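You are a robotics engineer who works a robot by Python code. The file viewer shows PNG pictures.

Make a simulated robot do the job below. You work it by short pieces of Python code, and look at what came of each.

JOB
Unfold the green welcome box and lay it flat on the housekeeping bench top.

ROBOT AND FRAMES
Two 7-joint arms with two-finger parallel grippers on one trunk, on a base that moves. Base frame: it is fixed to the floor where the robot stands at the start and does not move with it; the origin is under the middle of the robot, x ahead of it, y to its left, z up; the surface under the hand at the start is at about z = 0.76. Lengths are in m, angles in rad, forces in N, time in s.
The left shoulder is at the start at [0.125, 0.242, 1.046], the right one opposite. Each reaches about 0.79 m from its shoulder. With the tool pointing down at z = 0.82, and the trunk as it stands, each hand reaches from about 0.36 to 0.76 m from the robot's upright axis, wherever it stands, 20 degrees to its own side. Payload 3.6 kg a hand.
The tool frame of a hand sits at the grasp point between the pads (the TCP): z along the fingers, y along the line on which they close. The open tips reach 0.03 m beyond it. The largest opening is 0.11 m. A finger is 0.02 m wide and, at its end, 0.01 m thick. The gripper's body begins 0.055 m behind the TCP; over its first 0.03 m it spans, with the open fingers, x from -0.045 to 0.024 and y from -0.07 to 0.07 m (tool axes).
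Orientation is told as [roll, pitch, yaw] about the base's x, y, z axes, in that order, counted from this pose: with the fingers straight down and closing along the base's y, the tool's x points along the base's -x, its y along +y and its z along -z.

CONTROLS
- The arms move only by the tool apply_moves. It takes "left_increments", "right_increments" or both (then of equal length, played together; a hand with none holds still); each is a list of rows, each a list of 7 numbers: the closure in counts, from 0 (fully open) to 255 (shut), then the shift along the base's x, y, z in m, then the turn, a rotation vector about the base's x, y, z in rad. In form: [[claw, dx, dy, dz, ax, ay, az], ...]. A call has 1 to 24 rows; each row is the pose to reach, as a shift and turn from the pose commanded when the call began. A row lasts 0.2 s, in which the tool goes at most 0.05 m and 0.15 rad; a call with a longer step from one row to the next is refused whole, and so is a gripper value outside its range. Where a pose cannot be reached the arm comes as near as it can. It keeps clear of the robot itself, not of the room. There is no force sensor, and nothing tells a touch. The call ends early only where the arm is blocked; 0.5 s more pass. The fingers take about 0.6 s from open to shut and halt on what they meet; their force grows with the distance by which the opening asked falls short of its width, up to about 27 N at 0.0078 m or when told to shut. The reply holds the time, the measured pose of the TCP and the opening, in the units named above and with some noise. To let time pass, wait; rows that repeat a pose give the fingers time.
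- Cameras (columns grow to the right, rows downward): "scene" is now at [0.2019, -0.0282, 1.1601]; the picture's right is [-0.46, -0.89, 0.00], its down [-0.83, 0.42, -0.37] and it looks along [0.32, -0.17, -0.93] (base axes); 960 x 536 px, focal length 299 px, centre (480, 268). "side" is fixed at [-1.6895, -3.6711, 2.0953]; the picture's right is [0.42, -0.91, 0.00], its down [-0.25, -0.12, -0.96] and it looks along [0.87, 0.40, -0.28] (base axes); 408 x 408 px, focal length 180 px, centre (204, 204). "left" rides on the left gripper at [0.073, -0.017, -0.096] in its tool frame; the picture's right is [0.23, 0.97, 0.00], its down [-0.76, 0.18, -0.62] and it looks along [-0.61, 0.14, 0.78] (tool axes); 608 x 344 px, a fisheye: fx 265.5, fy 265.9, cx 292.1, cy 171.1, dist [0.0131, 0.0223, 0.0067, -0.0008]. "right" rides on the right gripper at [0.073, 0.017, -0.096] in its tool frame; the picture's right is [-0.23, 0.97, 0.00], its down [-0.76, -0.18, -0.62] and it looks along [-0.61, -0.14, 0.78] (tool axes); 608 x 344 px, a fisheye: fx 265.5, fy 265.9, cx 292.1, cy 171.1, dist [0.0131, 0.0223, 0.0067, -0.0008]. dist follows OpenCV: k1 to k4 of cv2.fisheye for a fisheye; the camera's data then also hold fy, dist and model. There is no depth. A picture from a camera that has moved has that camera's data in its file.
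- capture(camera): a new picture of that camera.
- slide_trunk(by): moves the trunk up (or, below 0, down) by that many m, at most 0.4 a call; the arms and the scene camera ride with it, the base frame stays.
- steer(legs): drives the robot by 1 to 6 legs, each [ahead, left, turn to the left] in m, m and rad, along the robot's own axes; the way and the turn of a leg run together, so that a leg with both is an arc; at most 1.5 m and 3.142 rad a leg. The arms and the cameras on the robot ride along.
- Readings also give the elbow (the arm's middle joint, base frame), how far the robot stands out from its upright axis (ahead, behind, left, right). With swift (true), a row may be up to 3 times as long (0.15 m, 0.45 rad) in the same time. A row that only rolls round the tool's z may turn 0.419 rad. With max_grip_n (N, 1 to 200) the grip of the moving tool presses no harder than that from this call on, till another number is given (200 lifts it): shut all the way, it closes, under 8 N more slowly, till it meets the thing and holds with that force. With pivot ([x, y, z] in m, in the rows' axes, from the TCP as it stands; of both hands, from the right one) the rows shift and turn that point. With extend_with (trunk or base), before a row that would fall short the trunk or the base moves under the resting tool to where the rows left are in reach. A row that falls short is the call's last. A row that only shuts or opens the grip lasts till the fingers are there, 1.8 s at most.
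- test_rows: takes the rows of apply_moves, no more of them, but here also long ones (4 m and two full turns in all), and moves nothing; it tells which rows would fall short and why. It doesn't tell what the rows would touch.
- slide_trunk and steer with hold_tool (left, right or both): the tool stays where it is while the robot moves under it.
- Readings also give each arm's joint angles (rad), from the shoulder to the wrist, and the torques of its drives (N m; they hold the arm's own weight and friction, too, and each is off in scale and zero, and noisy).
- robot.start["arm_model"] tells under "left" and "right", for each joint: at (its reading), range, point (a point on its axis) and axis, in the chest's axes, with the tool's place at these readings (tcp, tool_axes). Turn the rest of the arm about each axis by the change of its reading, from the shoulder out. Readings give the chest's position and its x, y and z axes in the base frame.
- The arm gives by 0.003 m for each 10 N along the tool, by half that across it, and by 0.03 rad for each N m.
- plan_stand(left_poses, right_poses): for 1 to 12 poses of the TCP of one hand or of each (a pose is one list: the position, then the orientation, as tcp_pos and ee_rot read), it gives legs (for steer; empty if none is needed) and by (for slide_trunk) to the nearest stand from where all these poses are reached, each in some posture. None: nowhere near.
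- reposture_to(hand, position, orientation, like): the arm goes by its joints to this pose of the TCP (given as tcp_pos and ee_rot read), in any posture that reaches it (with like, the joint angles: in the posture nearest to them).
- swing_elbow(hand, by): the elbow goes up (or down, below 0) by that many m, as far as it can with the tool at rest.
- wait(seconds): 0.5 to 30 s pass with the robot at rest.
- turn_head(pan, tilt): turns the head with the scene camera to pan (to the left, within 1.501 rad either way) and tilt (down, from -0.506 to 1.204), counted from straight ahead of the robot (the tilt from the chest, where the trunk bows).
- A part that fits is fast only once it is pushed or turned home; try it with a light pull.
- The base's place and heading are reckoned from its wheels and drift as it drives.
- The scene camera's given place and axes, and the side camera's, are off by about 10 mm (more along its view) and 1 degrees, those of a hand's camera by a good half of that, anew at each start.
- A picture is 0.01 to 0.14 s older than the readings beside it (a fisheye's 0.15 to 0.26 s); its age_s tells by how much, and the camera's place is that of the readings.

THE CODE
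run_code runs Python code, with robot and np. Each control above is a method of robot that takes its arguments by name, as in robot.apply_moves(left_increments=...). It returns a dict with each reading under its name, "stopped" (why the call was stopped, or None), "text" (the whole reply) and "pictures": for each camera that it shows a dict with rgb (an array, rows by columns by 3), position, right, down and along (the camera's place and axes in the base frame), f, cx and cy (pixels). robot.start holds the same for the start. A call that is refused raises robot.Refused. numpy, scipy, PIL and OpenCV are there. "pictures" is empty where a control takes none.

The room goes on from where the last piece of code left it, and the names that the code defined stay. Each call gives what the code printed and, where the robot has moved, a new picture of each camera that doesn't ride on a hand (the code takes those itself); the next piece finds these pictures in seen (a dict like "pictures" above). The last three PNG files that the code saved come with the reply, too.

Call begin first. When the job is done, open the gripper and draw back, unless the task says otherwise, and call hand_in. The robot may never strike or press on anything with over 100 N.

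Request:
begin()

```text
The code runs in /workdir/runs/start0.
time: 0.0
left_tcp_pos: [0.3354, 0.0996, 1.0227]
left_ee_rot: [0.0, 0.0, 0.001]
left_grip_width: 0.1099
left_joint angles: [2.601, 0.581, -1.627, 2.286, 2.801, -1.744, 2.18]
left_joint torques: [8.73, -0.66, 4.87, -4.05, 0.05, -0.01, -0.1]
left_elbow: [0.3316, 0.39, 1.2308]
right_tcp_pos: [0.3994, -0.257, 1.0296]
right_ee_rot: [-0.001, 0.0, -0.002]
right_grip_width: 0.1099
right_joint angles: [2.288, 1.073, -1.398, 2.197, -1.977, 2.393, -2.827]
right_joint torques: [9.42, -2.75, 5.74, -2.66, 0.08, -0.03, 0.0]
right_elbow: [0.2832, -0.5019, 1.1225]
trunk travel left (down, up): [-0.165, 0.598]
robot x, y, heading: [-0.0022, 0.0049, 0.001]
stands out: [0.454, 0.27, 0.449, 0.568]
chest position: [0.1064, -0.001, 1.051]
chest axes: [[0.9556, 0.0, -0.2945], [0.0, 1.0, 0.0001], [0.2945, -0.0001, 0.9556]]
head pan, tilt: [-0.473, 1.196]
at 0 s; pictures: scene, side
```

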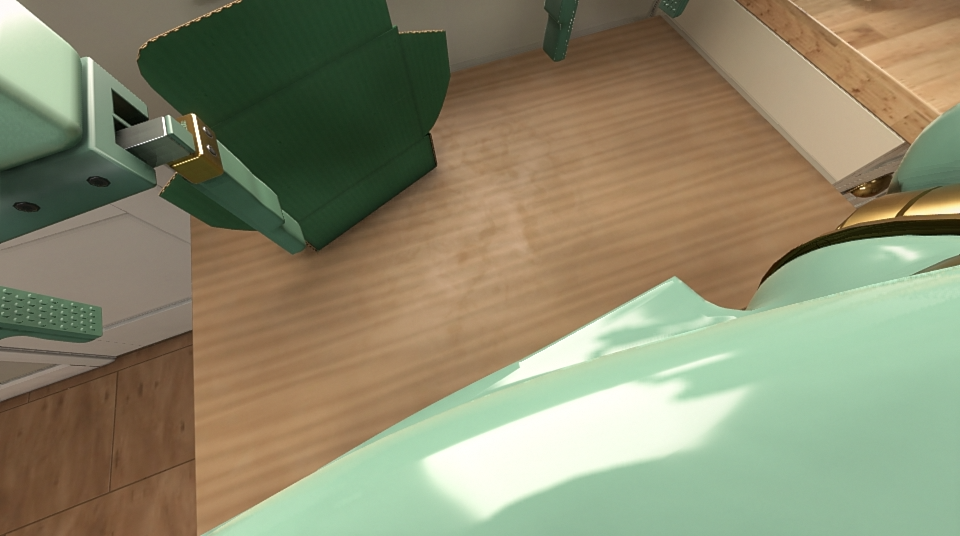

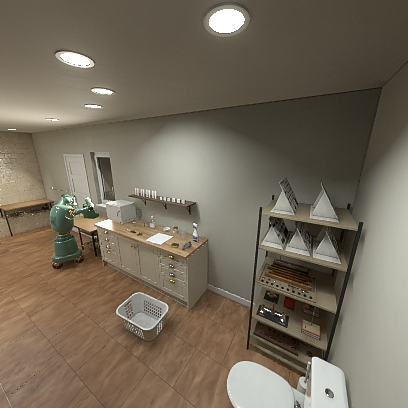

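```python
from PIL import Image
import cv2, json
def sv(p,name,scale=1):
    im=Image.fromarray(p['rgb'])
    if scale!=1: im=im.resize((int(im.width*scale),int(im.height*scale)),Image.LANCZOS)
    im.save(name)
print({k:v for k,v in robot.start.items() if k not in('pictures','text')})
for c in ['left','right']:
    r=robot.capture(camera=c)
    p=r['pictures'][c]; sv(p,c+'.png',1.6)
    print({k:v for k,v in p.items() if k!='rgb'})
```

```text
{'stopped': None, 'time': 0.0, 'left_tcp_pos': [0.3354, 0.0996, 1.0227], 'left_ee_rot': [0.0, 0.0, 0.001], 'left_grip_width': 0.1099, 'left_joint angles': [2.601, 0.581, -1.627, 2.286, 2.801, -1.744, 2.18], 'left_joint torques': [8.73, -0.66, 4.87, -4.05, 0.05, -0.01, -0.1], 'left_elbow': [0.3316, 0.39, 1.2308], 'right_tcp_pos': [0.3994, -0.257, 1.0296], 'right_ee_rot': [-0.001, 0.0, -0.002], 'right_grip_width': 0.1099, 'right_joint angles': [2.288, 1.073, -1.398, 2.197, -1.977, 2.393, -2.827], 'right_joint torques': [9.42, -2.75, 5.74, -2.66, 0.08, -0.03, 0.0], 'right_elbow': [0.2832, -0.5019, 1.1225], 'trunk travel left (down, up)': [-0.165, 0.598], 'robot x, y, heading': [-0.0022, 0.0049, 0.001], 'stands out': [0.454, 0.27, 0.449, 0.568], 'chest position': [0.1064, -0.001, 1.051], 'chest axes': [[0.9556, 0.0, -0.2945], [0.0, 1.0, 0.0001], [0.2945, -0.0001, 0.9556]], 'head pan, tilt': [-0.473, 1.196], 'arm_model': {'left': {'at': [2.60072, 0.58119, -1.62734, 2.28568, 2.80056, -1.74376, 2.18027], 'range': [[-1.15192, 2.96706], [-0.40143, 2.56563], [-2.56563, 2.56563], [0.03491, 2.51327], [-2.86234, 2.86234], [-2.86234, 2.86234], [-3.00197, 3.00197]], 'point': [[0.0193, 0.1738, 0.0001], [0.0193, 0.2418, 0.0001], [0.0595, 0.2932, 0.0672], [0.1631, 0.3888, 0.2366], [0.1759, 0.2937, 0.2482], [0.1696, 0.0998, 0.2214], [0.1858, 0.0998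, 0.1689]], 'axis': [[0.0, -1.0, 0.0001], [-0.8576, 0.0001, 0.5143], [-0.4299, -0.5491, -0.7167], [0.8403, 0.0472, -0.5401], [0.0323, 0.9901, 0.1368], [-0.8263, 0.495, 0.2687], [-0.2946, 0.0, 0.9556]], 'slides': [False, False, False, False, False, False, False], 'tcp': [0.2255, 0.0998, 0.0398], 'tool_axes': [[-0.9556, -0.0009, -0.2946], [-0.0009, 1.0, -0.0002], [0.2946, 0.0, -0.9556]]}, 'right': {'at': [2.28848, 1.0732, -1.39714, 2.19685, -1.97763, 2.39372, -2.82743], 'range': [[-1.15192, 2.96706], [-0.40143, 2.56563], [-2.56563, 2.56563], [0.03491, 2.51327], [-2.86234, 2.86234], [-2.86234, 2.86234], [-3.00197, 3.00197]], 'point': [[0.0193, -0.1736, 0.0001], [0.0193, -0.2416, 0.0001], [0.0529, -0.3239, 0.0296], [0.1471, -0.5021, 0.1186], [0.1856, -0.4322, 0.1732], [0.2297, -0.2568, 0.2482], [0.2459, -0.2568, 0.1956]], 'axis': [[0.0, -1.0, 0.0001], [0.6581, -0.0001, -0.753], [0.3594, -0.8787, 0.3142], [-0.7625, -0.0824, 0.6417], [0.2254, 0.8959, 0.3828], [-0.1083, 0.8235, -0.5569], [0.2946, -0.0001, -0.9556]], 'slides': [False, False, False, False, False, False, False], 'tcp': [0.2857, -0.2568, 0.0666], 'tool_axes': [[-0.9556, 0.0001, -0.2946], [0.0001, 1.0, -0.0001], [0.2946, -0.0001, -0.9556]]}}}
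{'position': array([0.2625, 0.0832, 1.1167]), 'right': array([-2.284e-01,  9.735e-01,  9.000e-04]), 'down': array([0.7627, 0.1783, 0.6217]), 'along': array([ 0.6052,  0.1427, -0.7832]), 'f': 265.5, 'cx': 292.1, 'cy': 171.1, 'fy': 265.9, 'dist': array([ 0.0131,  0.0223,  0.0067, -0.0008]), 'model': 'fisheye', 'age_s': 0.206}
{'position': array([ 0.3269, -0.2402,  1.1269]), 'right': array([2.271e-01, 9.739e-01, 1.000e-04]), 'down': array([ 0.7624, -0.1779,  0.6222]), 'along': array([ 0.606 , -0.1411, -0.7829]), 'f': 265.5, 'cx': 292.1, 'cy': 171.1, 'fy': 265.9, 'dist': array([ 0.0131,  0.0223,  0.0067, -0.0008]), 'model': 'fisheye', 'age_s': 0.233}
at 0 s; pictures: left.png, right.png
```

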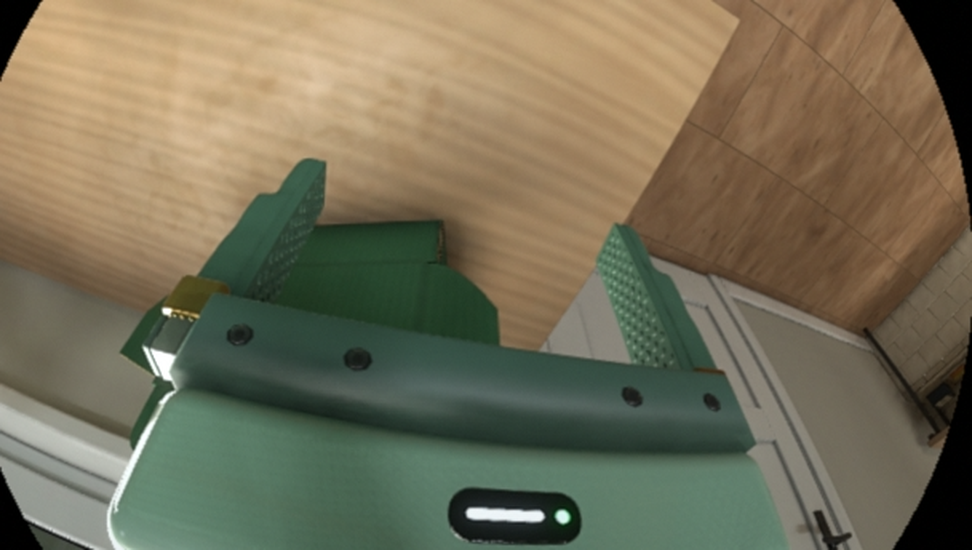

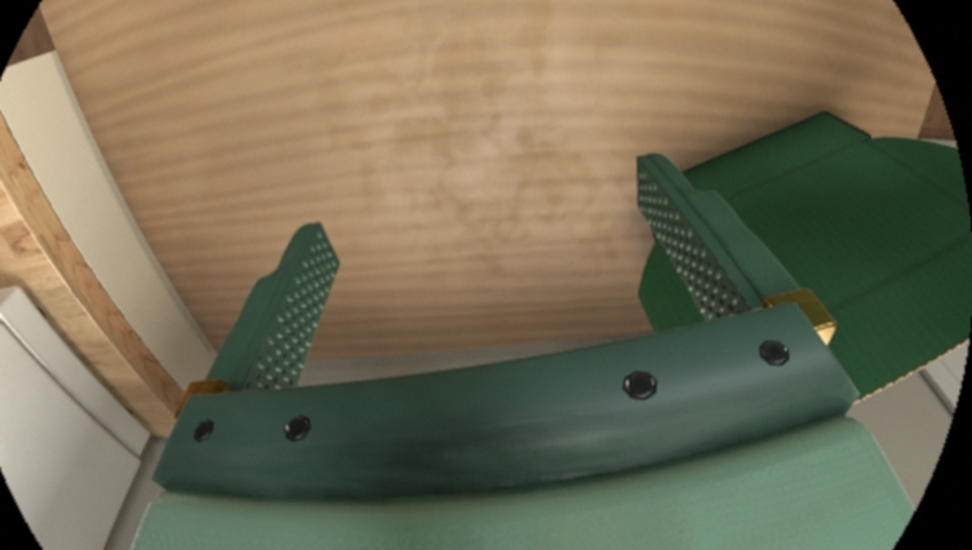

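```python
r=robot.turn_head(pan=0.1,tilt=0.75)
print(r['text'])
p=r['pictures']['scene'] if 'scene' in r['pictures'] else robot.capture(camera='scene')['pictures']['scene']
sv(p,'scene.png',1.5)
s=robot.capture(camera='side')['pictures']['side']
Image.fromarray(s['rgb'][170:290,30:150]).resize((960,960),Image.LANCZOS).save('side.png')
print({k:v for k,v in p.items() if k!='rgb'})
```

```text
time: 1.4
left_tcp_pos: [0.3353, 0.0995, 1.0231]
left_ee_rot: [0.0, 0.002, 0.001]
left_grip_width: 0.1099
left_joint angles: [2.602, 0.581, -1.627, 2.285, 2.803, -1.744, 2.18]
left_joint torques: [8.76, -1.21, 4.73, -4.02, 0.04, -0.06, -0.11]
left_elbow: [0.3316, 0.39, 1.2308]
right_tcp_pos: [0.3997, -0.2571, 1.0295]
right_ee_rot: [-0.001, 0.002, -0.002]
right_grip_width: 0.1099
right_joint angles: [2.288, 1.073, -1.398, 2.196, -1.977, 2.395, -2.829]
right_joint torques: [9.27, -3.01, 5.88, -2.69, 0.07, -0.02, 0.04]
right_elbow: [0.2832, -0.5019, 1.1225]
trunk travel left (down, up): [-0.165, 0.598]
robot x, y, heading: [-0.0022, 0.0049, 0.001]
stands out: [0.454, 0.27, 0.449, 0.568]
chest position: [0.1065, -0.001, 1.051]
chest axes: [[0.9556, 0.0, -0.2945], [0.0, 1.0, 0.0001], [0.2945, -0.0001, 0.9556]]
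head pan, tilt: [0.098, 0.752]
{'position': array([0.2404, 0.0091, 1.1952]), 'right': array([ 9.780e-02, -9.952e-01, -1.000e-04]), 'down': array([-0.6804, -0.0667, -0.7298]), 'along': array([ 0.7263,  0.0715, -0.6837]), 'f': 298.9, 'cx': 480.0, 'cy': 268.0, 'age_s': 0.015}
at 1 s; pictures: scene, side, scene.png, side.png
```

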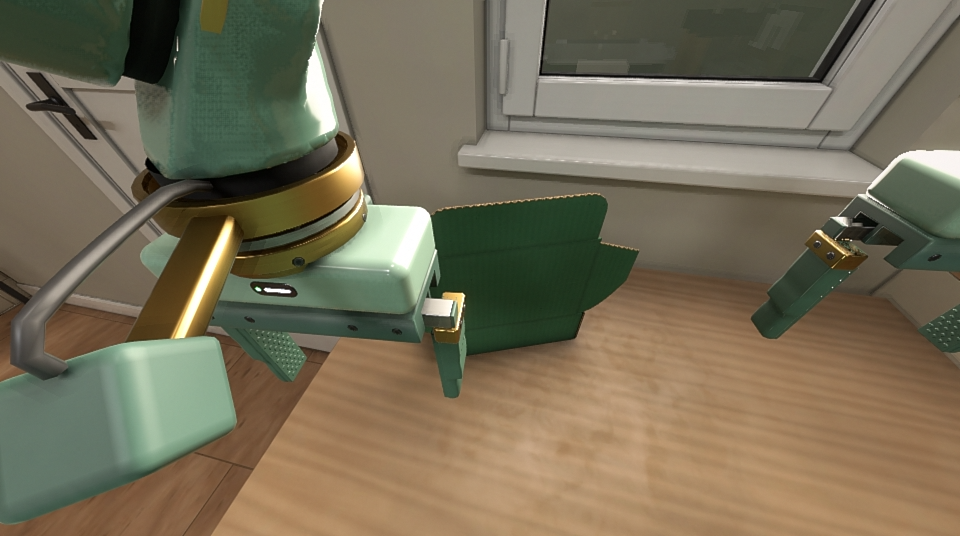

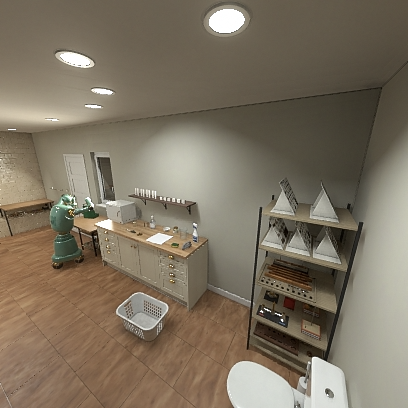

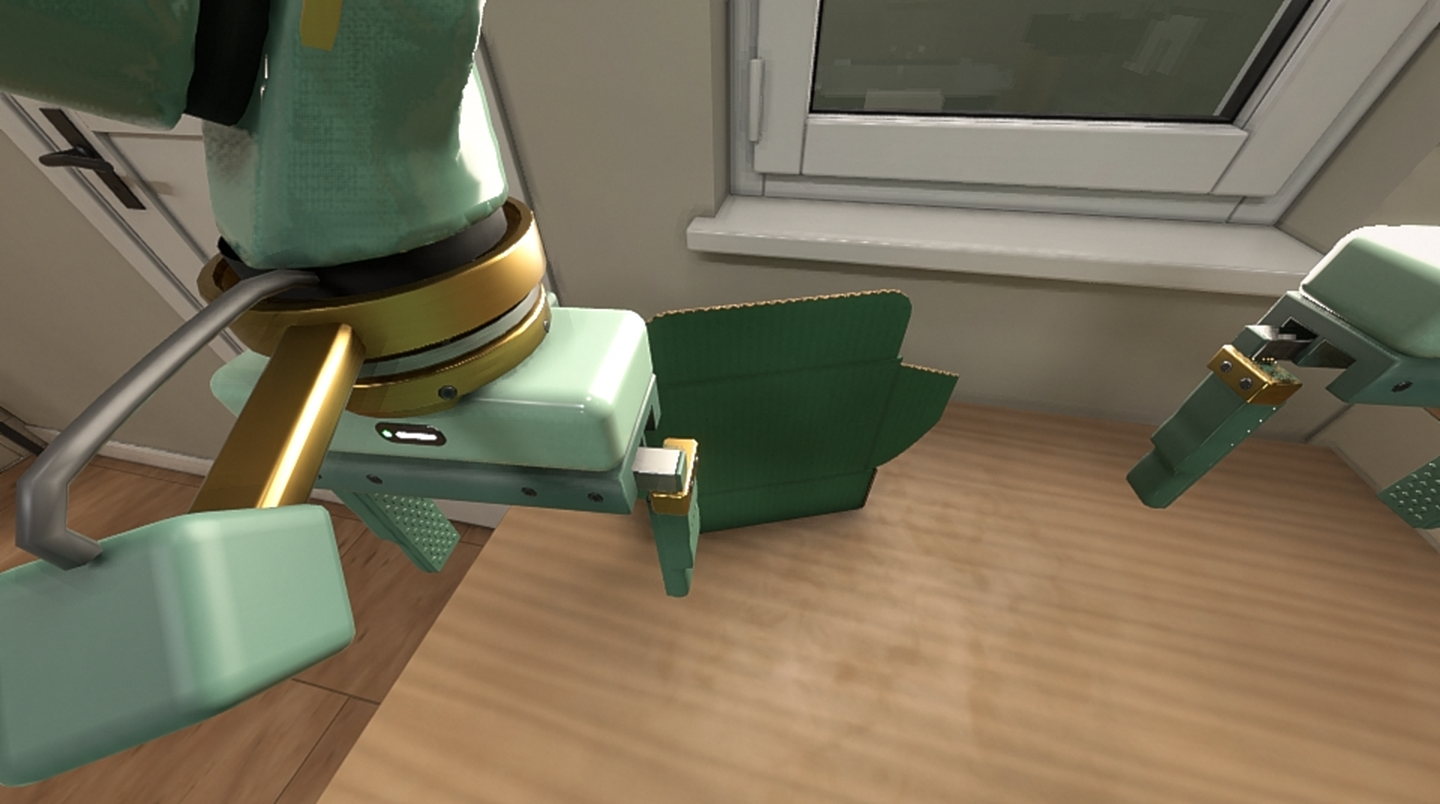

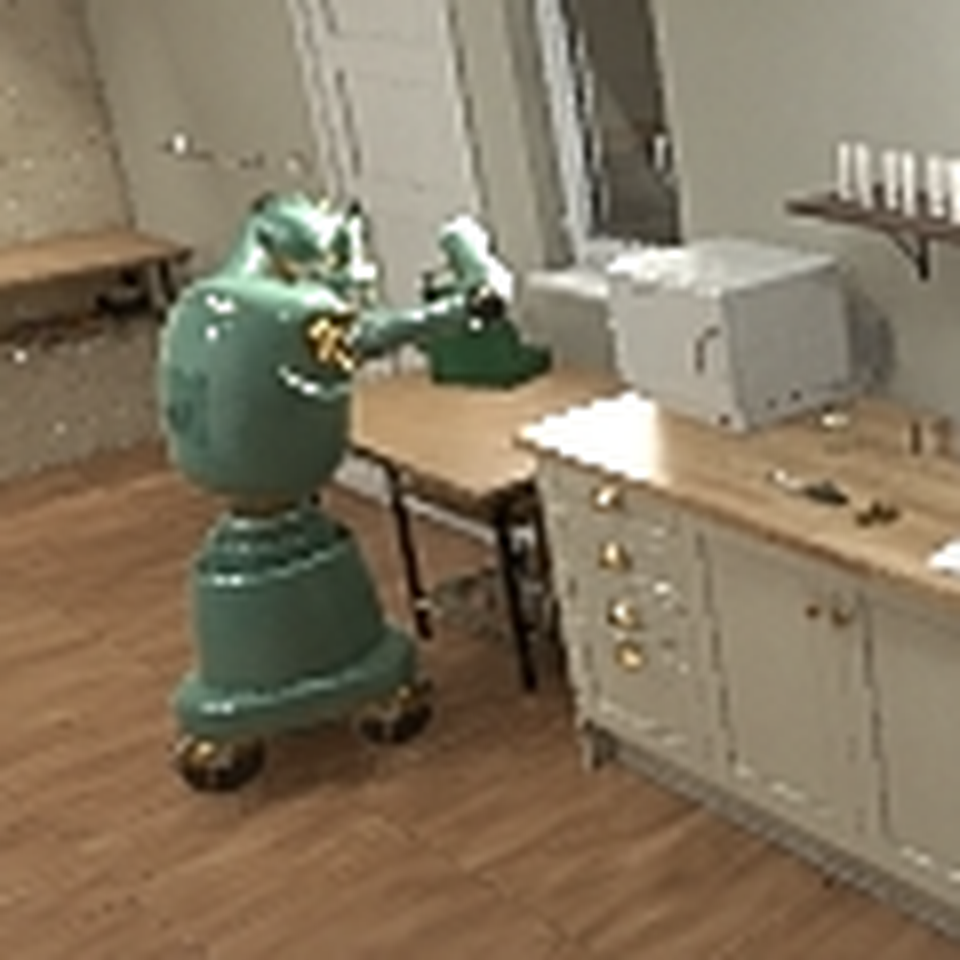

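```python
from scipy.spatial.transform import Rotation as Rot
def ray(p,u,v):
    if p.get('model')=='fisheye':
        K=np.array([[p['f'],0,p['cx']],[0,p['fy'],p['cy']],[0,0,1.]])
        xd=(u-p['cx'])/p['f']; yd=(v-p['cy'])/p['fy']; td=np.hypot(xd,yd); k=p['dist']; t=td
        for _ in range(20):
            f=t*(1+k[0]*t**2+k[1]*t**4+k[2]*t**6+k[3]*t**8)-td
            df=1+3*k[0]*t**2+5*k[1]*t**4+7*k[2]*t**6+9*k[3]*t**8
            t-=f/df
        s=np.sin(t)/max(td,1e-9)
        d=xd*s*np.array(p['right'])+yd*s*np.array(p['down'])+np.cos(t)*np.array(p['along'])
    else:
        d=(u-p['cx'])/p['f']*np.array(p['right'])+(v-p['cy'])/p['f']*np.array(p['down'])+np.array(p['along'])
    return np.array(p['position']),d/np.linalg.norm(d)
def onz(p,u,v,z=0.76):
    o,d=ray(p,u,v); return o+d*(z-o[2])/d[2]
def proj(p,P):
    P=np.atleast_2d(np.array(P,float))-np.array(p['position'])
    x=P@np.array(p['right']);y=P@np.array(p['down']);z=P@np.array(p['along'])
    if p.get('model')=='fisheye':
        rr=np.hypot(x,y);t=np.arctan2(rr,z);k=p['dist']
        td=t*(1+k[0]*t**2+k[1]*t**4+k[2]*t**6+k[3]*t**8)
        return np.stack([p['cx']+p['f']*td*x/np.maximum(rr,1e-9),p['cy']+p['fy']*td*y/np.maximum(rr,1e-9)],-1)
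    return np.stack([p['cx']+p['f']*x/z,p['cy']+p['f']*y/z],-1)
def tri(obs):
    A=np.zeros((3,3));b=np.zeros(3)
    rs=[ray(*o) for o in obs]
    for o,d in rs:
        M=np.eye(3)-np.outer(d,d);A+=M;b+=M@o
    X=np.linalg.solve(A,b)
    return X,[round(float(np.linalg.norm(np.cross(X-o,d))),4) for o,d in rs]
def cap(c): return robot.capture(camera=c)['pictures'][c]
def crop(p,name,x0,y0,x1,y1,scale=4,gam=1.0,grid=True):
    a=p['rgb'][y0:y1,x0:x1].astype(float)/255
    a=(255*a**gam).astype(np.uint8)
    a=cv2.resize(a,None,fx=scale,fy=scale,interpolation=cv2.INTER_CUBIC)
    if grid:
        st=20 if (x1-x0)<350 else 50
        for x in range((x0//st+1)*st,x1,st):
            X=int((x-x0+.5)*scale); cv2.line(a,(X,0),(X,8),(255,255,0),1); cv2.putText(a,str(x),(X-12,20),0,0.4,(255,255,0),1)
        for y in range((y0//st+1)*st,y1,st):
            Y=int((y-y0+.5)*scale); cv2.line(a,(0,Y),(8,Y),(255,255,0),1); cv2.putText(a,str(y),(10,Y+4),0,0.4,(255,255,0),1)
    Image.fromarray(a).save(name)
np.set_printoptions(precision=4,suppress=True,linewidth=160)
S0=robot.start['pictures']['scene']; S1=p
for n,a,b in [('rear bottom right',(437,166),(576,338)),('rear top right',(431,133),(585,311)),('flap tip R',(445,31),(638,250)),('lid corner R',(397,27),(600,239))]:
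    print(n,tri([(S0,*a),(S1,*b)]),onz(S0,*a),onz(S1,*b))
print(onz(S0,317,250))
for uv in [(213,535),(340,338),(640,270),(885,296)]: print(onz(S1,*uv))
for uv in [(197,535),(191,220),(460,73),(660,15),(850,203)]: print(onz(S0,*uv))
r=robot.slide_trunk(by=0.3); print(r['text'])
r=robot.turn_head(pan=0.1,tilt=1.0)
S2=cap('scene'); print({k:v for k,v in S2.items() if k!='rgb'})
```

```text
rear bottom right (array([ 0.5528, -0.1264,  0.7442]), [0.0041, 0.0041]) [ 0.536  -0.1193  0.76  ] [ 0.5451 -0.1252  0.76  ]
rear top right (array([ 0.5689, -0.1313,  0.8005]), [0.0038, 0.0038]) [ 0.6061 -0.1392  0.76  ] [ 0.6061 -0.1496  0.76  ]
flap tip R (array([ 0.5773, -0.1746,  0.9297]), [0.0027, 0.0027]) [ 0.8477 -0.2772  0.76  ] [ 0.7975 -0.2974  0.76  ]
lid corner R (array([ 0.5603, -0.1133,  0.9579]), [0.0019, 0.0019]) [ 0.9057 -0.1928  0.76  ] [ 0.8308 -0.2192  0.76  ]
[0.4763 0.1008 0.76  ]
[0.2506 0.3027 0.76  ]
[0.5058 0.2749 0.76  ]
[ 0.7296 -0.2827  0.76  ]
[ 0.7004 -0.7333  0.76  ]
[0.2072 0.3075 0.76  ]
[0.6142 0.2587 0.76  ]
[ 0.7194 -0.2501  0.76  ]
[ 0.6856 -0.7116  0.76  ]
[ 0.1739 -0.6677  0.76  ]
time: 5.6
left_tcp_pos: [0.3349, 0.1006, 1.3225]
left_ee_rot: [-0.001, 0.005, 0.001]
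left_grip_width: 0.1099
left_joint angles: [2.398, 0.518, -1.906, 2.019, 2.73, -1.67, 1.829]
left_joint torques: [10.99, -1.02, 5.68, -3.69, 0.15, -0.14, -0.06]
left_elbow: [0.2418, 0.3712, 1.5454]
right_tcp_pos: [0.3997, -0.2574, 1.3298]
right_ee_rot: [-0.001, -0.001, -0.002]
right_grip_width: 0.1099
right_joint angles: [2.143, 0.925, -1.696, 1.878, -1.948, 2.192, -2.943]
right_joint torques: [12.49, -2.51, 6.76, -2.4, 0.08, 0.09, -0.04]
right_elbow: [0.2171, -0.4749, 1.4556]
trunk travel left (down, up): [-0.465, 0.298]
robot x, y, heading: [-0.0022, 0.0049, 0.001]
stands out: [0.454, 0.27, 0.44, 0.542]
chest position: [0.0148, -0.0002, 1.3527]
chest axes: [[0.9992, 0.0, -0.0408], [0.0, 1.0, 0.0], [0.0408, 0.0, 0.9992]]
head pan, tilt: [0.098, 0.752]
{'position': array([0.1067, 0.0075, 1.481 ]), 'right': array([ 0.0979, -0.9952, -0.0001]), 'down': array([-0.8385, -0.0824, -0.5386]), 'along': array([ 0.536 ,  0.0528, -0.8425]), 'f': 298.9, 'cx': 480.0, 'cy': 268.0, 'age_s': 0.042}
at 7 s; pictures: scene, side
```

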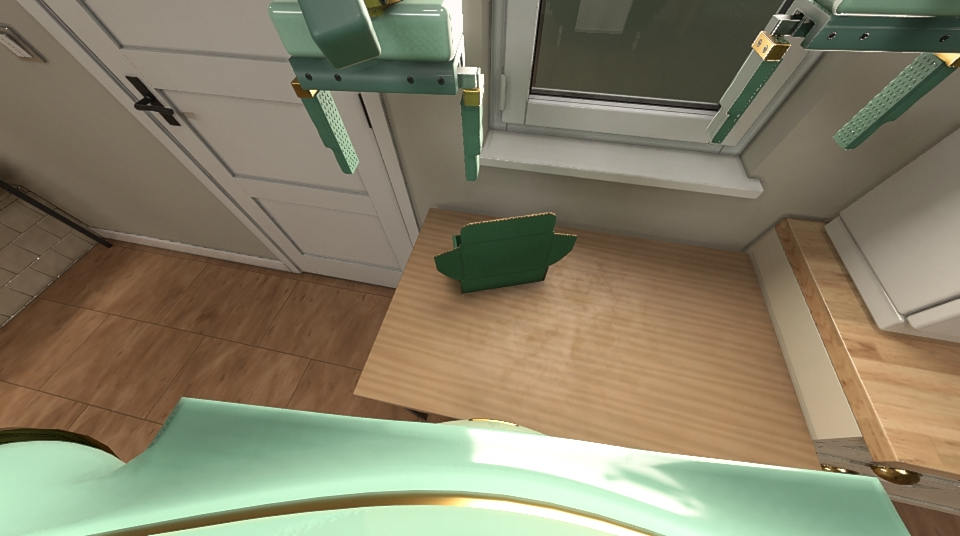

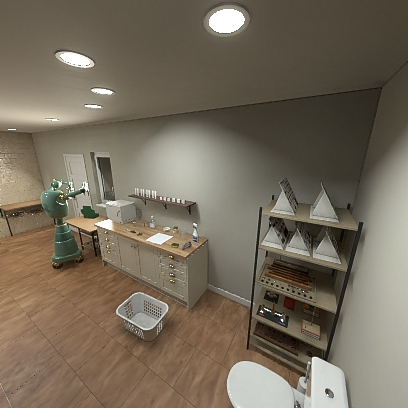

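```python
crop(S2,'a.png',400,130,620,320,5,0.7)
crop(S1,'b.png',400,110,700,380,4,0.7)
for uv in [(355,394),(430,208),(747,251),(820,468),(461,293),(545,281)]: print(onz(S2,*uv))
st=robot.wait(seconds=0.5)
def pose(h,r=None):
    r=r or st
    return np.array(r[h+'_tcp_pos']), Rot.from_euler('xyz',r[h+'_ee_rot'])*R0
R0=Rot.from_matrix(np.diag([-1.,1,-1]))
print(robot.test_rows(right_increments=[[0,0.2,0.1,-0.12,0,0,0]])['text'])
```

```text
[0.2022 0.3003 0.76  ]
[0.7821 0.239  0.76  ]
[ 0.7027 -0.7309  0.76  ]
[ 0.1584 -0.6724  0.76  ]
[0.4801 0.0962 0.76  ]
[ 0.5403 -0.1317  0.76  ]
right hand would fall short: row 1 (row 1: joint 7 at its end (1 is at the shoulder); short by 0.046 m and 0.0 rad; another posture of the arm reaches the last pose; with extend_with the robot looks for a place from which the rows are in reach)
at 7 s; pictures: scene, side, a.png, b.png
```

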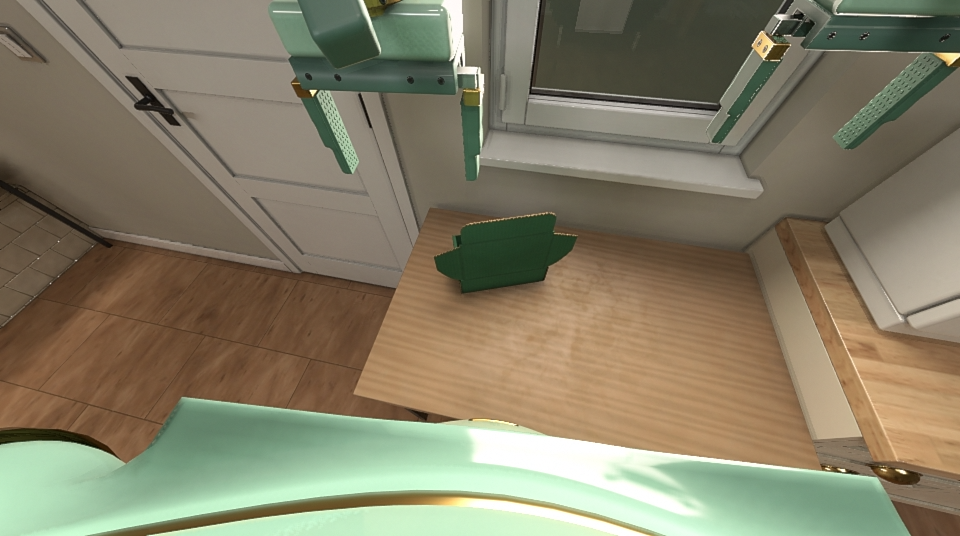

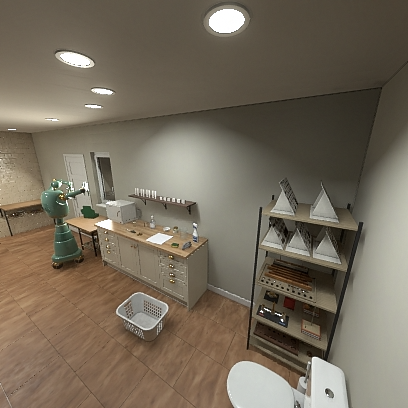

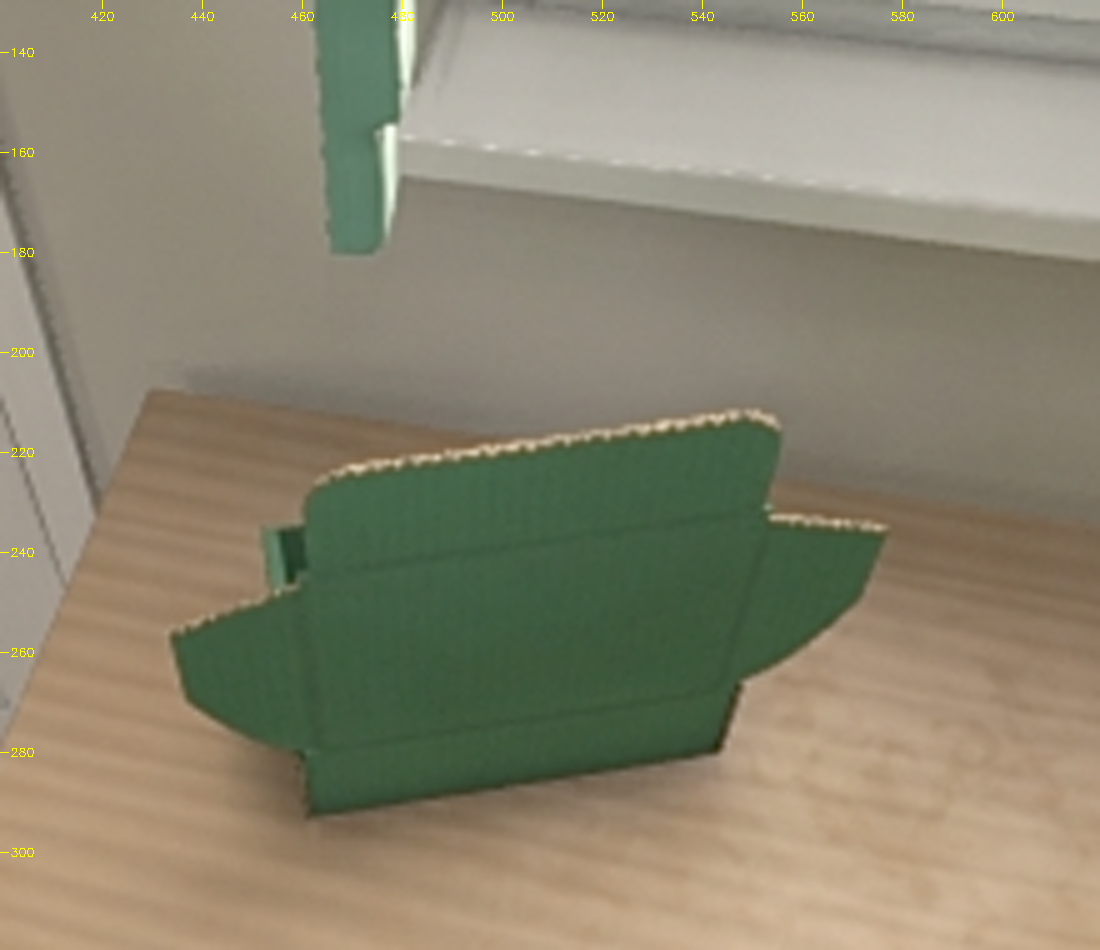

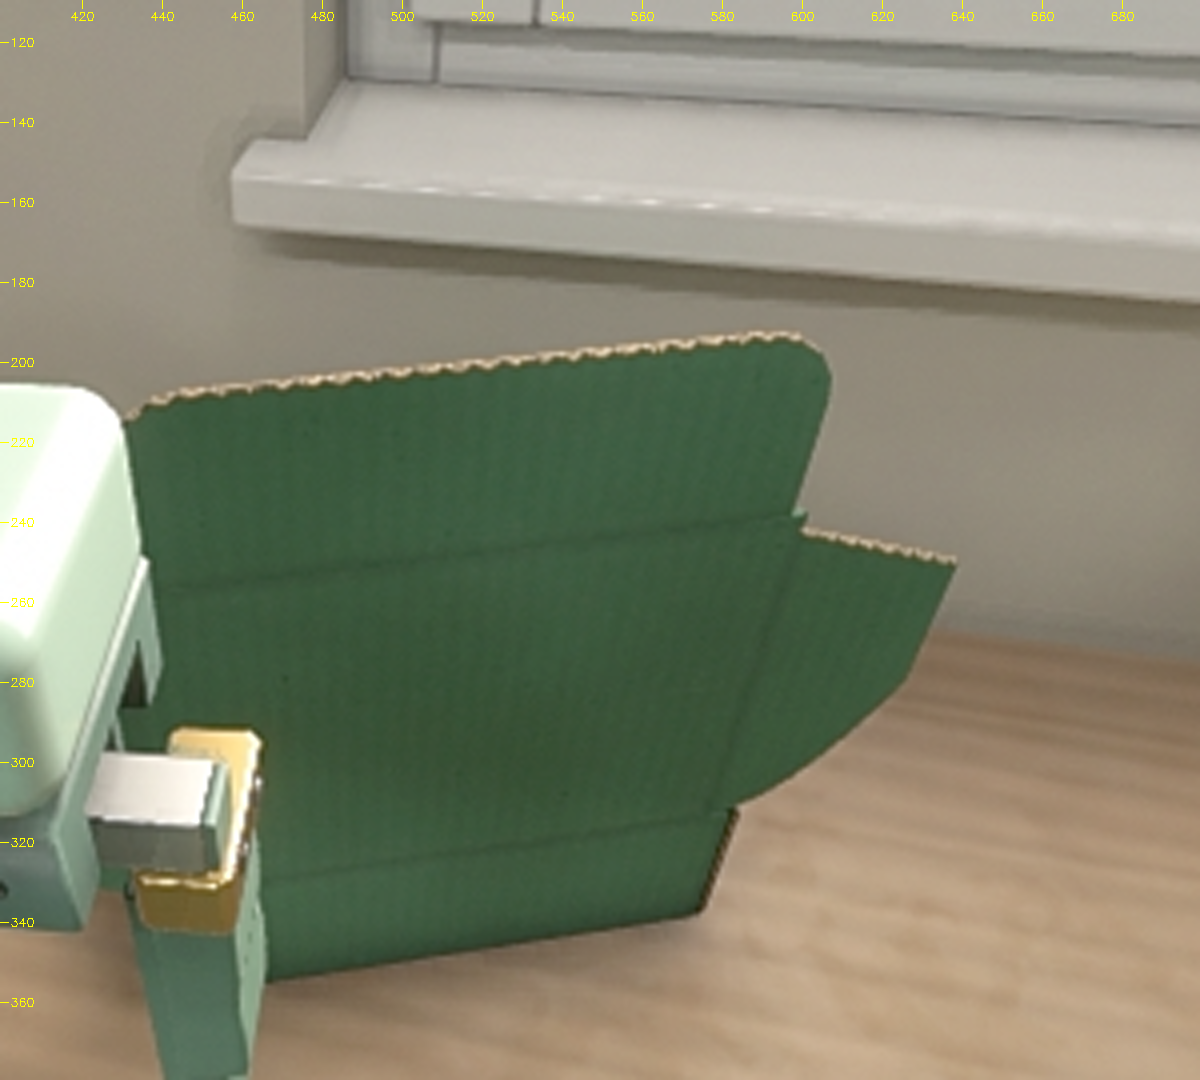

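```python
def plane(p,a,b):
    o,d1=ray(p,*a);_,d2=ray(p,*b);n=np.cross(d1,d2);n/=np.linalg.norm(n);return n,n@o
n1,c1=plane(S1,(460,153),(700,168)); 
for uv in [(481,158),(620,173),(760,189)]:
    o,d=ray(S2,*uv); print('sill',o+d*(c1-n1@o)/(n1@d))
G={'left':0,'right':0}
def upd(r):
    global st
    st=r; return r
def brief(r=None):
    r=r or st
    print('t',r['time'],'stopped',r['stopped'])
    for h in('left','right'):
        print(' ',h,r[h+'_tcp_pos'],r[h+'_ee_rot'],'w',r[h+'_grip_width'],'q',r[h+'_joint angles'])
def pose(h,r=None):
    r=r or st
    return np.array(r[h+'_tcp_pos']), Rot.from_euler('xyz',r[h+'_ee_rot'])*R0
def ori(roll=0,pitch=0,yaw=0): return Rot.from_euler('xyz',[roll,pitch,yaw])*R0
def eul(R): return (R*R0.inv()).as_euler('xyz')
def frame(z,y):
    z=np.array(z,float);z/=np.linalg.norm(z);y=np.array(y,float);y-=z*(y@z);y/=np.linalg.norm(y)
    return Rot.from_matrix(np.stack([np.cross(y,z),y,z],1))
CMD={h:pose(h) for h in('left','right')}
def sync(h=None):
    for k in ([h] if h else ['left','right']): CMD[k]=pose(k)
def interp(p0,Ra,p1,Rb,n):
    rv=(Rb*Ra.inv()).as_rotvec()
    return [(p0+(p1-p0)*(i+1)/n,Rot.from_rotvec(rv*(i+1)/n)*Ra) for i in range(n)]
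def nsteps(p0,Ra,p1,Rb,v,w):
    return max(1,int(np.ceil(max(np.linalg.norm(p1-p0)/v,(Rb*Ra.inv()).magnitude()/w))))
def play(paths,**kw):
    # paths: {hand:[(pos,Rot,grip)]}, equal length
    n=len(next(iter(paths.values())))
    for i in range(0,n,24):
        args={}
        for h,P in paths.items():
            p0,Ra=CMD[h]
            args[h+'_increments']=[[int(g)]+[float(x) for x in (p-p0)]+[float(x) for x in (R*Ra.inv()).as_rotvec()] for p,R,g in P[i:i+24]]
        r=upd(robot.apply_moves(**args,**kw))
        for h,P in paths.items():
            p,R,g=P[i:i+24][-1]; CMD[h]=(p,R); G[h]=g
        if r['stopped']:
            print('STOPPED',r['stopped']); 
            for h in paths: sync(h)
            return r
    for h in paths:
        p,R=pose(h); e=p-CMD[h][0]; ea=(R*CMD[h][1].inv()).magnitude()
        if np.linalg.norm(e)>0.003 or ea>0.025: print('  dev',h,e,round(ea,3))
    return r
def mk(h,wps,v=0.04,w=0.12):
    p0,Ra=CMD[h]; g0=G[h]; P=[]
    for wp in wps:
        p1=p0 if wp[0] is None else np.array(wp[0],float); Rb=Ra if len(wp)<2 or wp[1] is None else wp[1]
        g=g0 if len(wp)<3 or wp[2] is None else wp[2]
        P+=[(p,R,g) for p,R in interp(p0,Ra,p1,Rb,nsteps(p0,Ra,p1,Rb,v,w))]
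        p0,Ra,g0=p1,Rb,g
    return P
def go(h,p=None,R=None,g=None,v=0.04,w=0.12,**kw):
    return play({h:mk(h,[(p,R,g)],v,w)},**kw)
def test(h,wps):
    p0,Ra=CMD[h]; rows=[]
    for wp in wps:
        p=np.array(wp[0],float);R=wp[1]
        rows.append([G[h]]+[float(x) for x in (p-p0)]+[float(x) for x in (R*Ra.inv()).as_rotvec()])
    t=robot.test_rows(**{h+'_increments':rows})['text']; print(t); return t
test('left',[([0.58,0.05,1.17],ori(0,0.2,0))])
```

```text
sill [0.7643 0.0696 0.9795]
sill [ 0.7352 -0.2793  0.9836]
sill [ 0.702  -0.5936  0.9902]
left hand would fall short: row 1 (row 1: the arm is stretched; short by 0.012 m and 0.0 rad; the last pose is in reach with the trunk moved by -0.1 m; with extend_with the robot looks for a place from which the rows are in reach)
at 7 s; pictures: scene, side
```

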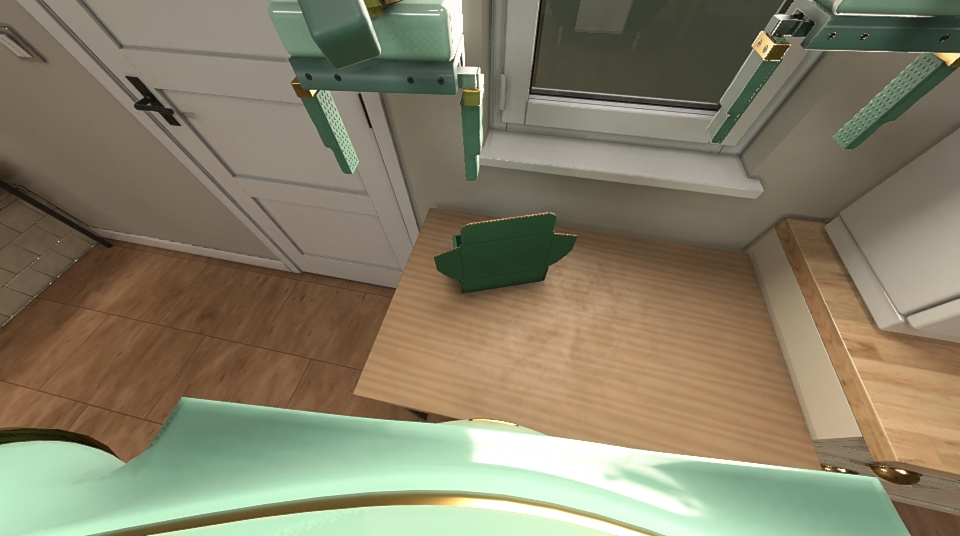

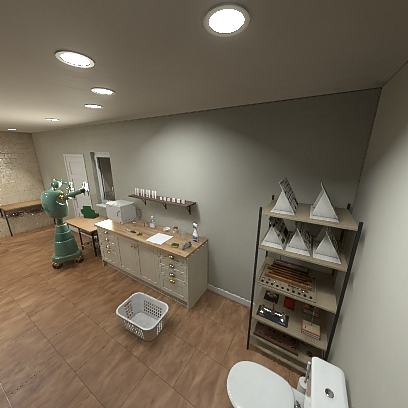

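```python
upd(robot.slide_trunk(by=-0.2)); sync(); brief(); print(st['chest position'])
t=test('left',[([0.60,0.05,1.10],ori(0,0.15,0))])
if 'short' not in t:
    go('left',[0.60,0.05,1.10],ori(0,0.15,0)); brief()
    L1=cap('left'); crop(L1,'a.png',0,0,608,344,2,0.7)
```

```text
t 10.4 stopped None
  left [0.3343, 0.0983, 1.1234] [-0.001, 0.003, -0.001] w 0.1099 q [2.616, 0.543, -1.868, 2.173, 2.772, -1.616, 1.918]
  right [0.3985, -0.257, 1.1323] [0.0, -0.003, -0.004] w 0.1099 q [2.309, 1.018, -1.63, 2.065, -1.916, 2.241, -2.854]
[0.0655, -0.0002, 1.1527]
every row is in reach
  dev left [-0.0028 -0.0017  0.0007] 0.006
t 13.1 stopped None
  left [0.5972, 0.0483, 1.1007] [0.001, 0.145, 0.004] w 0.1099 q [2.025, -0.035, -1.642, 0.623, 2.775, -2.361, 1.58]
  right [0.3996, -0.2566, 1.1305] [0.0, -0.002, -0.004] w 0.1099 q [2.288, 1.018, -1.621, 2.066, -1.927, 2.241, -2.852]
at 13 s; pictures: scene, side, a.png
```

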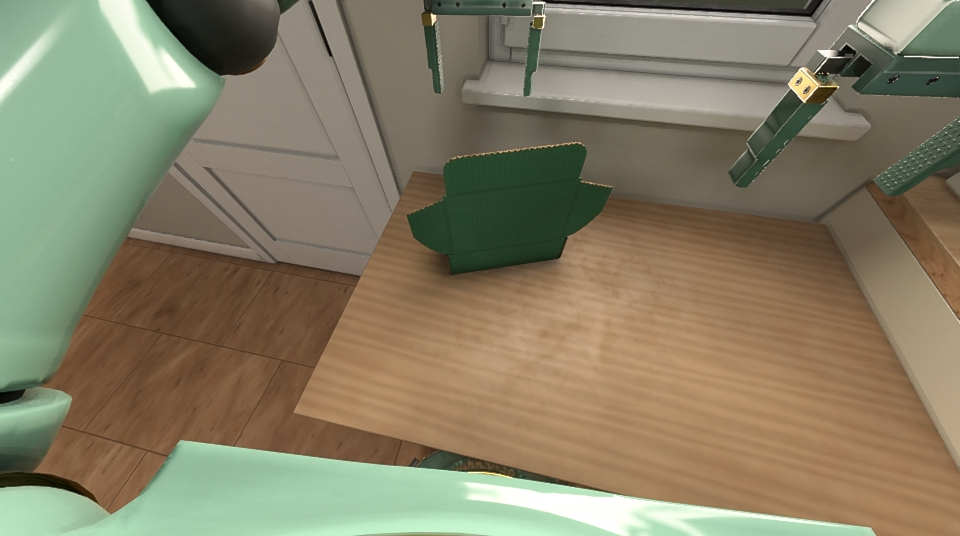

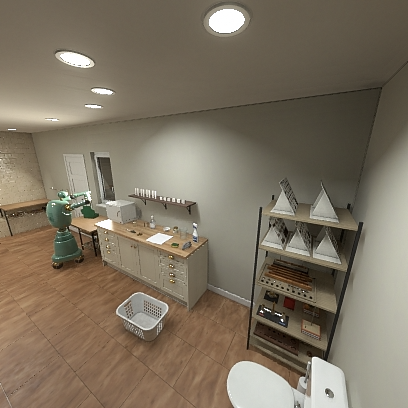

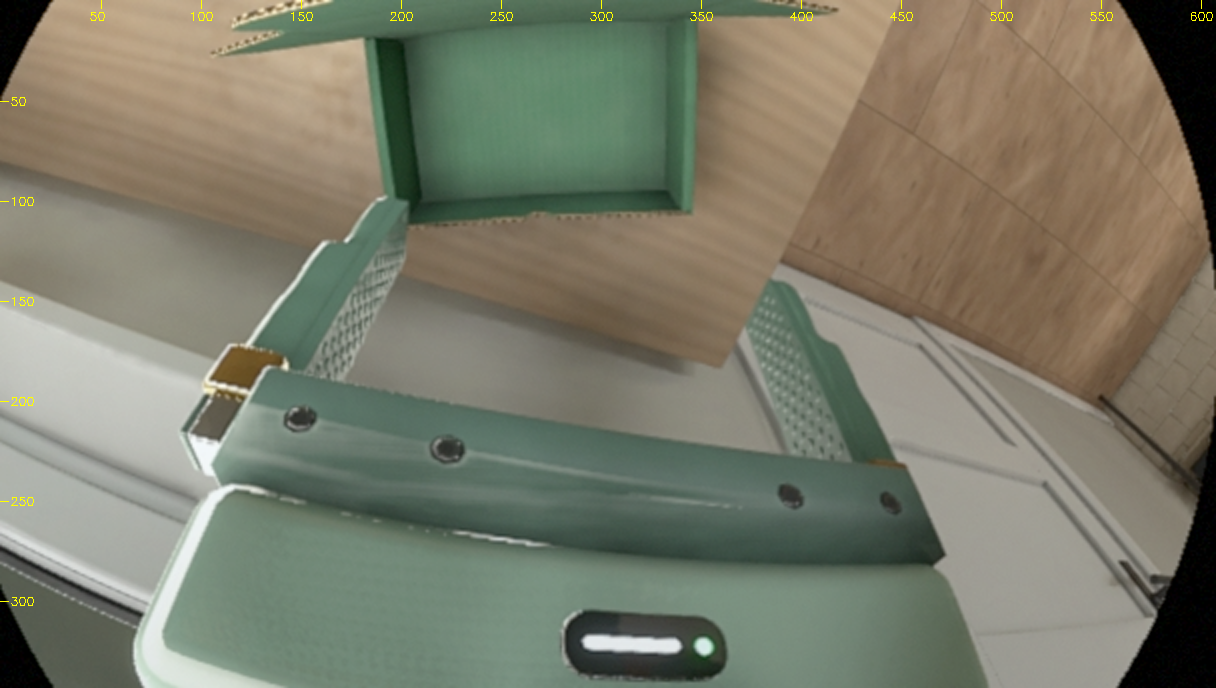

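```python
crop(L1,'a.png',170,0,370,130,6,0.7)
S3=cap('scene')
t=test('left',[([0.60,0.13,1.03],ori(0,0.15,0.0))])
if 'short' not in t:
    go('left',[0.60,0.13,1.03],ori(0,0.15,0)); brief()
    L2=cap('left'); crop(L2,'b.png',60,0,400,200,4,0.7)
```

```text
every row is in reach
t 14.8 stopped None
  left [0.5974, 0.1305, 1.03] [0.001, 0.147, 0.004] w 0.1099 q [1.901, 0.272, -1.623, 0.99, 2.557, -2.176, 1.497]
  right [0.4001, -0.2566, 1.1302] [0.0, -0.002, -0.004] w 0.1099 q [2.288, 1.018, -1.621, 2.066, -1.927, 2.241, -2.852]
at 15 s; pictures: scene, side, a.png, b.png
```

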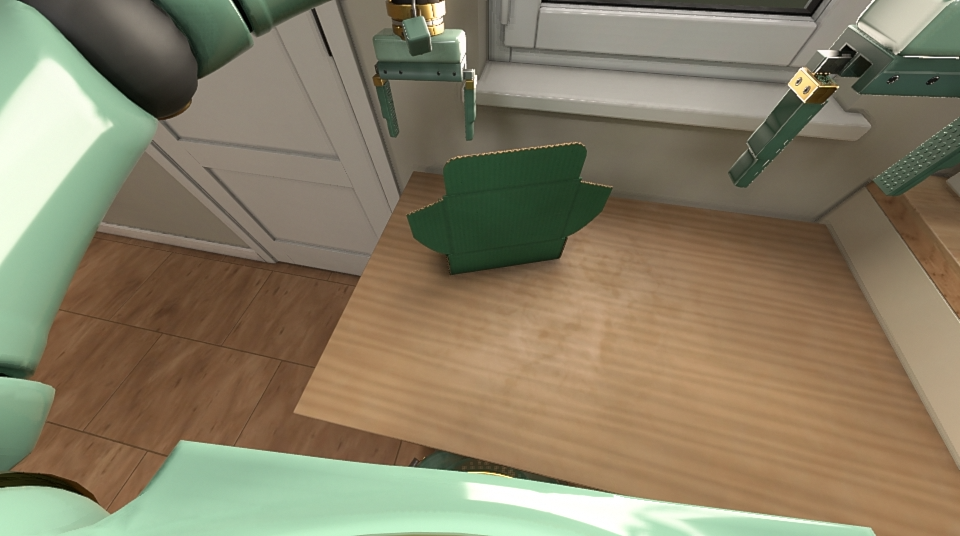

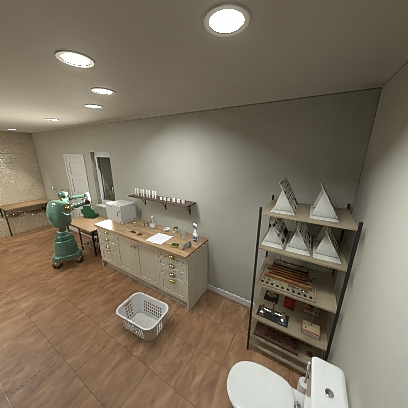

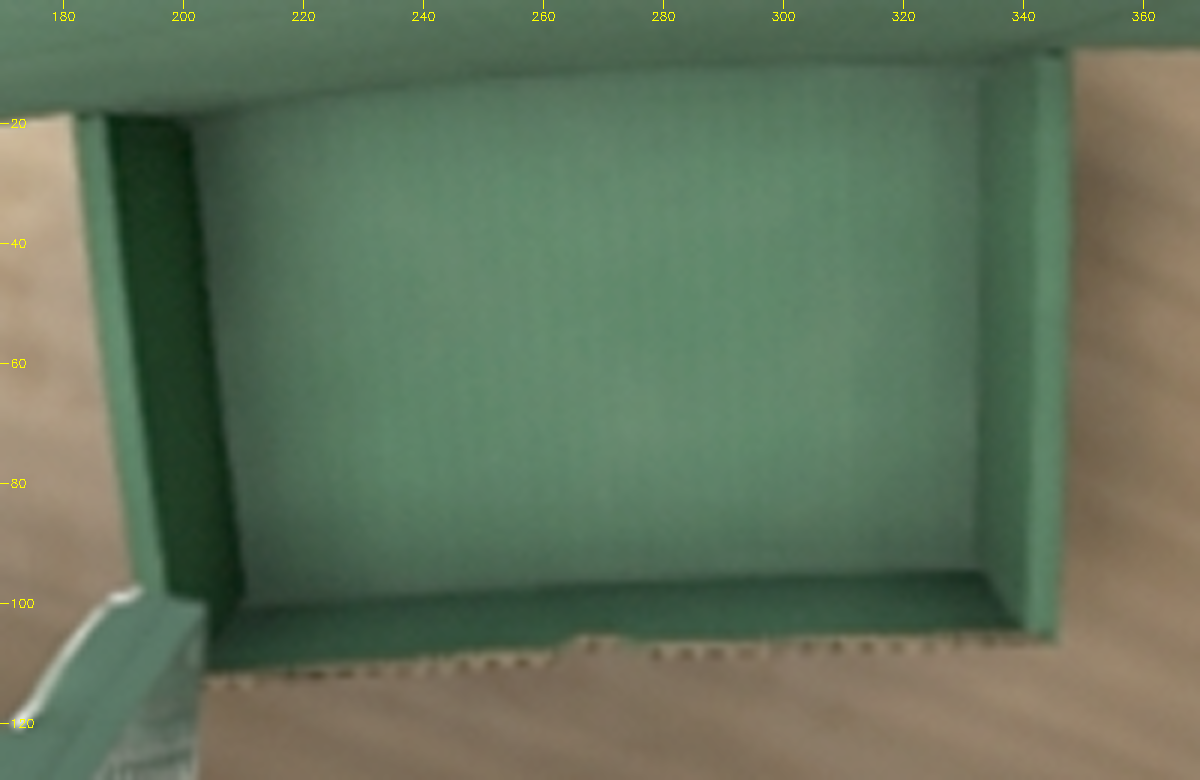

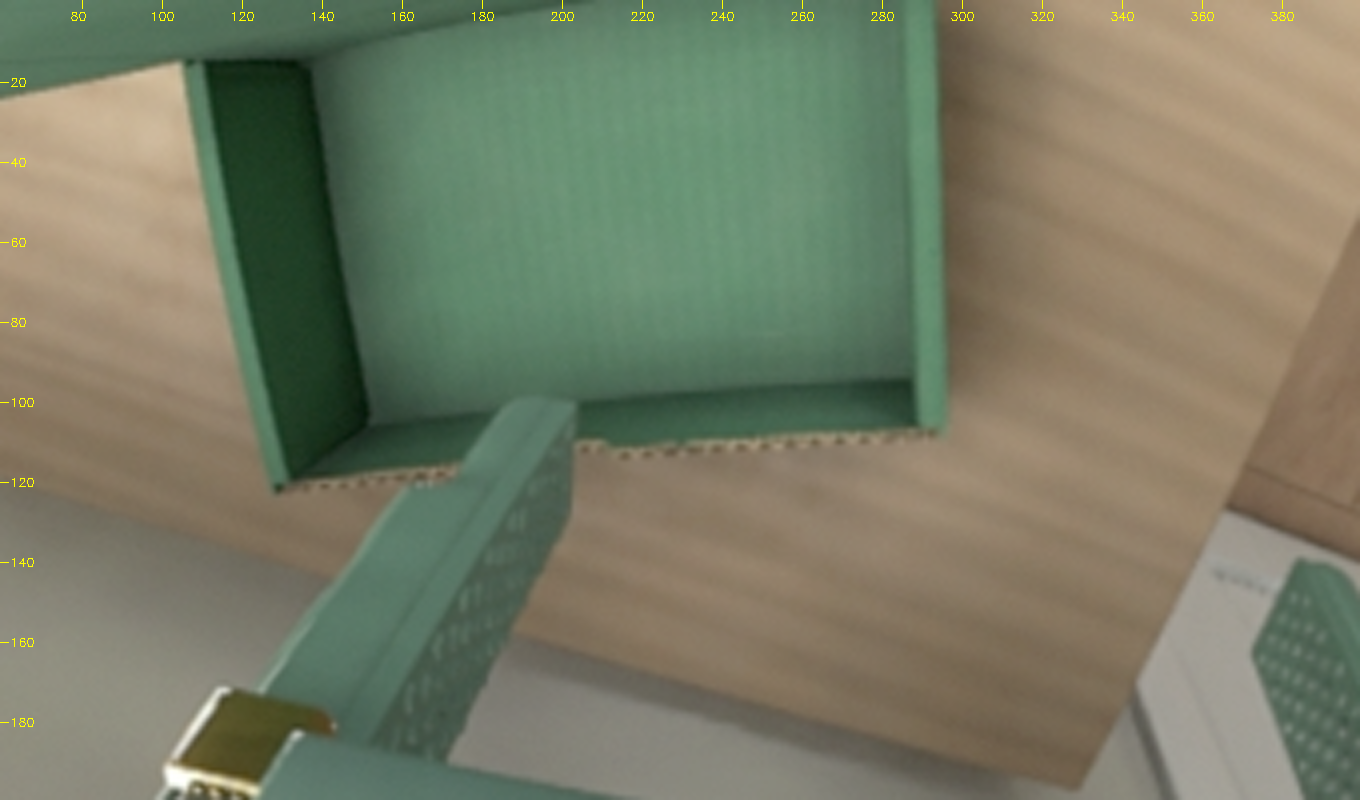

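```python
for n,a,b in [('FL top',(345.5,106),(295.5,108.5)),('FR floor',(210,100.5),(151.5,105)),('RR top',(182,18.5),(105.5,15)),('table',(361,183),(329,197)),('RR floor',(201.5,19.5),(137,16))]:
    print(n,tri([(L1,*a),(L2,*b)]))
for z in (0.81,0.815):
  print(z,[onz(L1,*a,z) for a in [(345.5,106),(340.5,105),(348,8),(342,8),(182,18.5),(187,18.5)]],[onz(L2,*a,z) for a in [(295.5,108.5),(289,107),(128.5,122.5),(105.5,15),(110.5,15)]])
print([onz(L1,*a,0.763) for a in [(333.5,94.5),(210,100.5),(201.5,19.5),(332.5,11)]])
crop(S3,'a.png',390,130,630,290,5,0.7)
```

```text
FL top (array([0.6266, 0.1474, 0.83  ]), [0.0014, 0.0014])
FR floor (array([ 0.6848, -0.0678,  0.7539]), [0.0006, 0.0006])
RR top (array([ 0.5485, -0.1136,  0.8178]), [0.0013, 0.0013])
table (array([0.7806, 0.2461, 0.7738]), [0.0, 0.0])
RR floor (array([ 0.5486, -0.1037,  0.752 ]), [0.0022, 0.0022])
0.81 [array([0.6298, 0.153 , 0.81  ]), array([0.6302, 0.1447, 0.81  ]), array([0.4849, 0.1141, 0.81  ]), array([0.4875, 0.1058, 0.81  ]), array([ 0.5473, -0.1165,  0.81  ]), array([ 0.5465, -0.1088,  0.81  ])] [array([0.6338, 0.1502, 0.81  ]), array([0.6337, 0.1417, 0.81  ]), array([ 0.6956, -0.0784,  0.81  ]), array([ 0.55  , -0.1192,  0.81  ]), array([ 0.5497, -0.1112,  0.81  ])]
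0.815 [array([0.6286, 0.1515, 0.815 ]), array([0.6291, 0.1433, 0.815 ]), array([0.4856, 0.1131, 0.815 ]), array([0.4882, 0.1048, 0.815 ]), array([ 0.5472, -0.1147,  0.815 ]), array([ 0.5464, -0.107 ,  0.815 ])] [array([0.6323, 0.1496, 0.815 ]), array([0.6322, 0.1412, 0.815 ]), array([ 0.6932, -0.0754,  0.815 ]), array([ 0.5499, -0.1156,  0.815 ]), array([ 0.5496, -0.1077,  0.815 ])]
[array([0.626 , 0.1406, 0.763 ]), array([ 0.6812, -0.0658,  0.763 ]), array([ 0.5462, -0.1005,  0.763 ]), array([0.4906, 0.1011, 0.763 ])]
at 15 s; pictures: a.png
```

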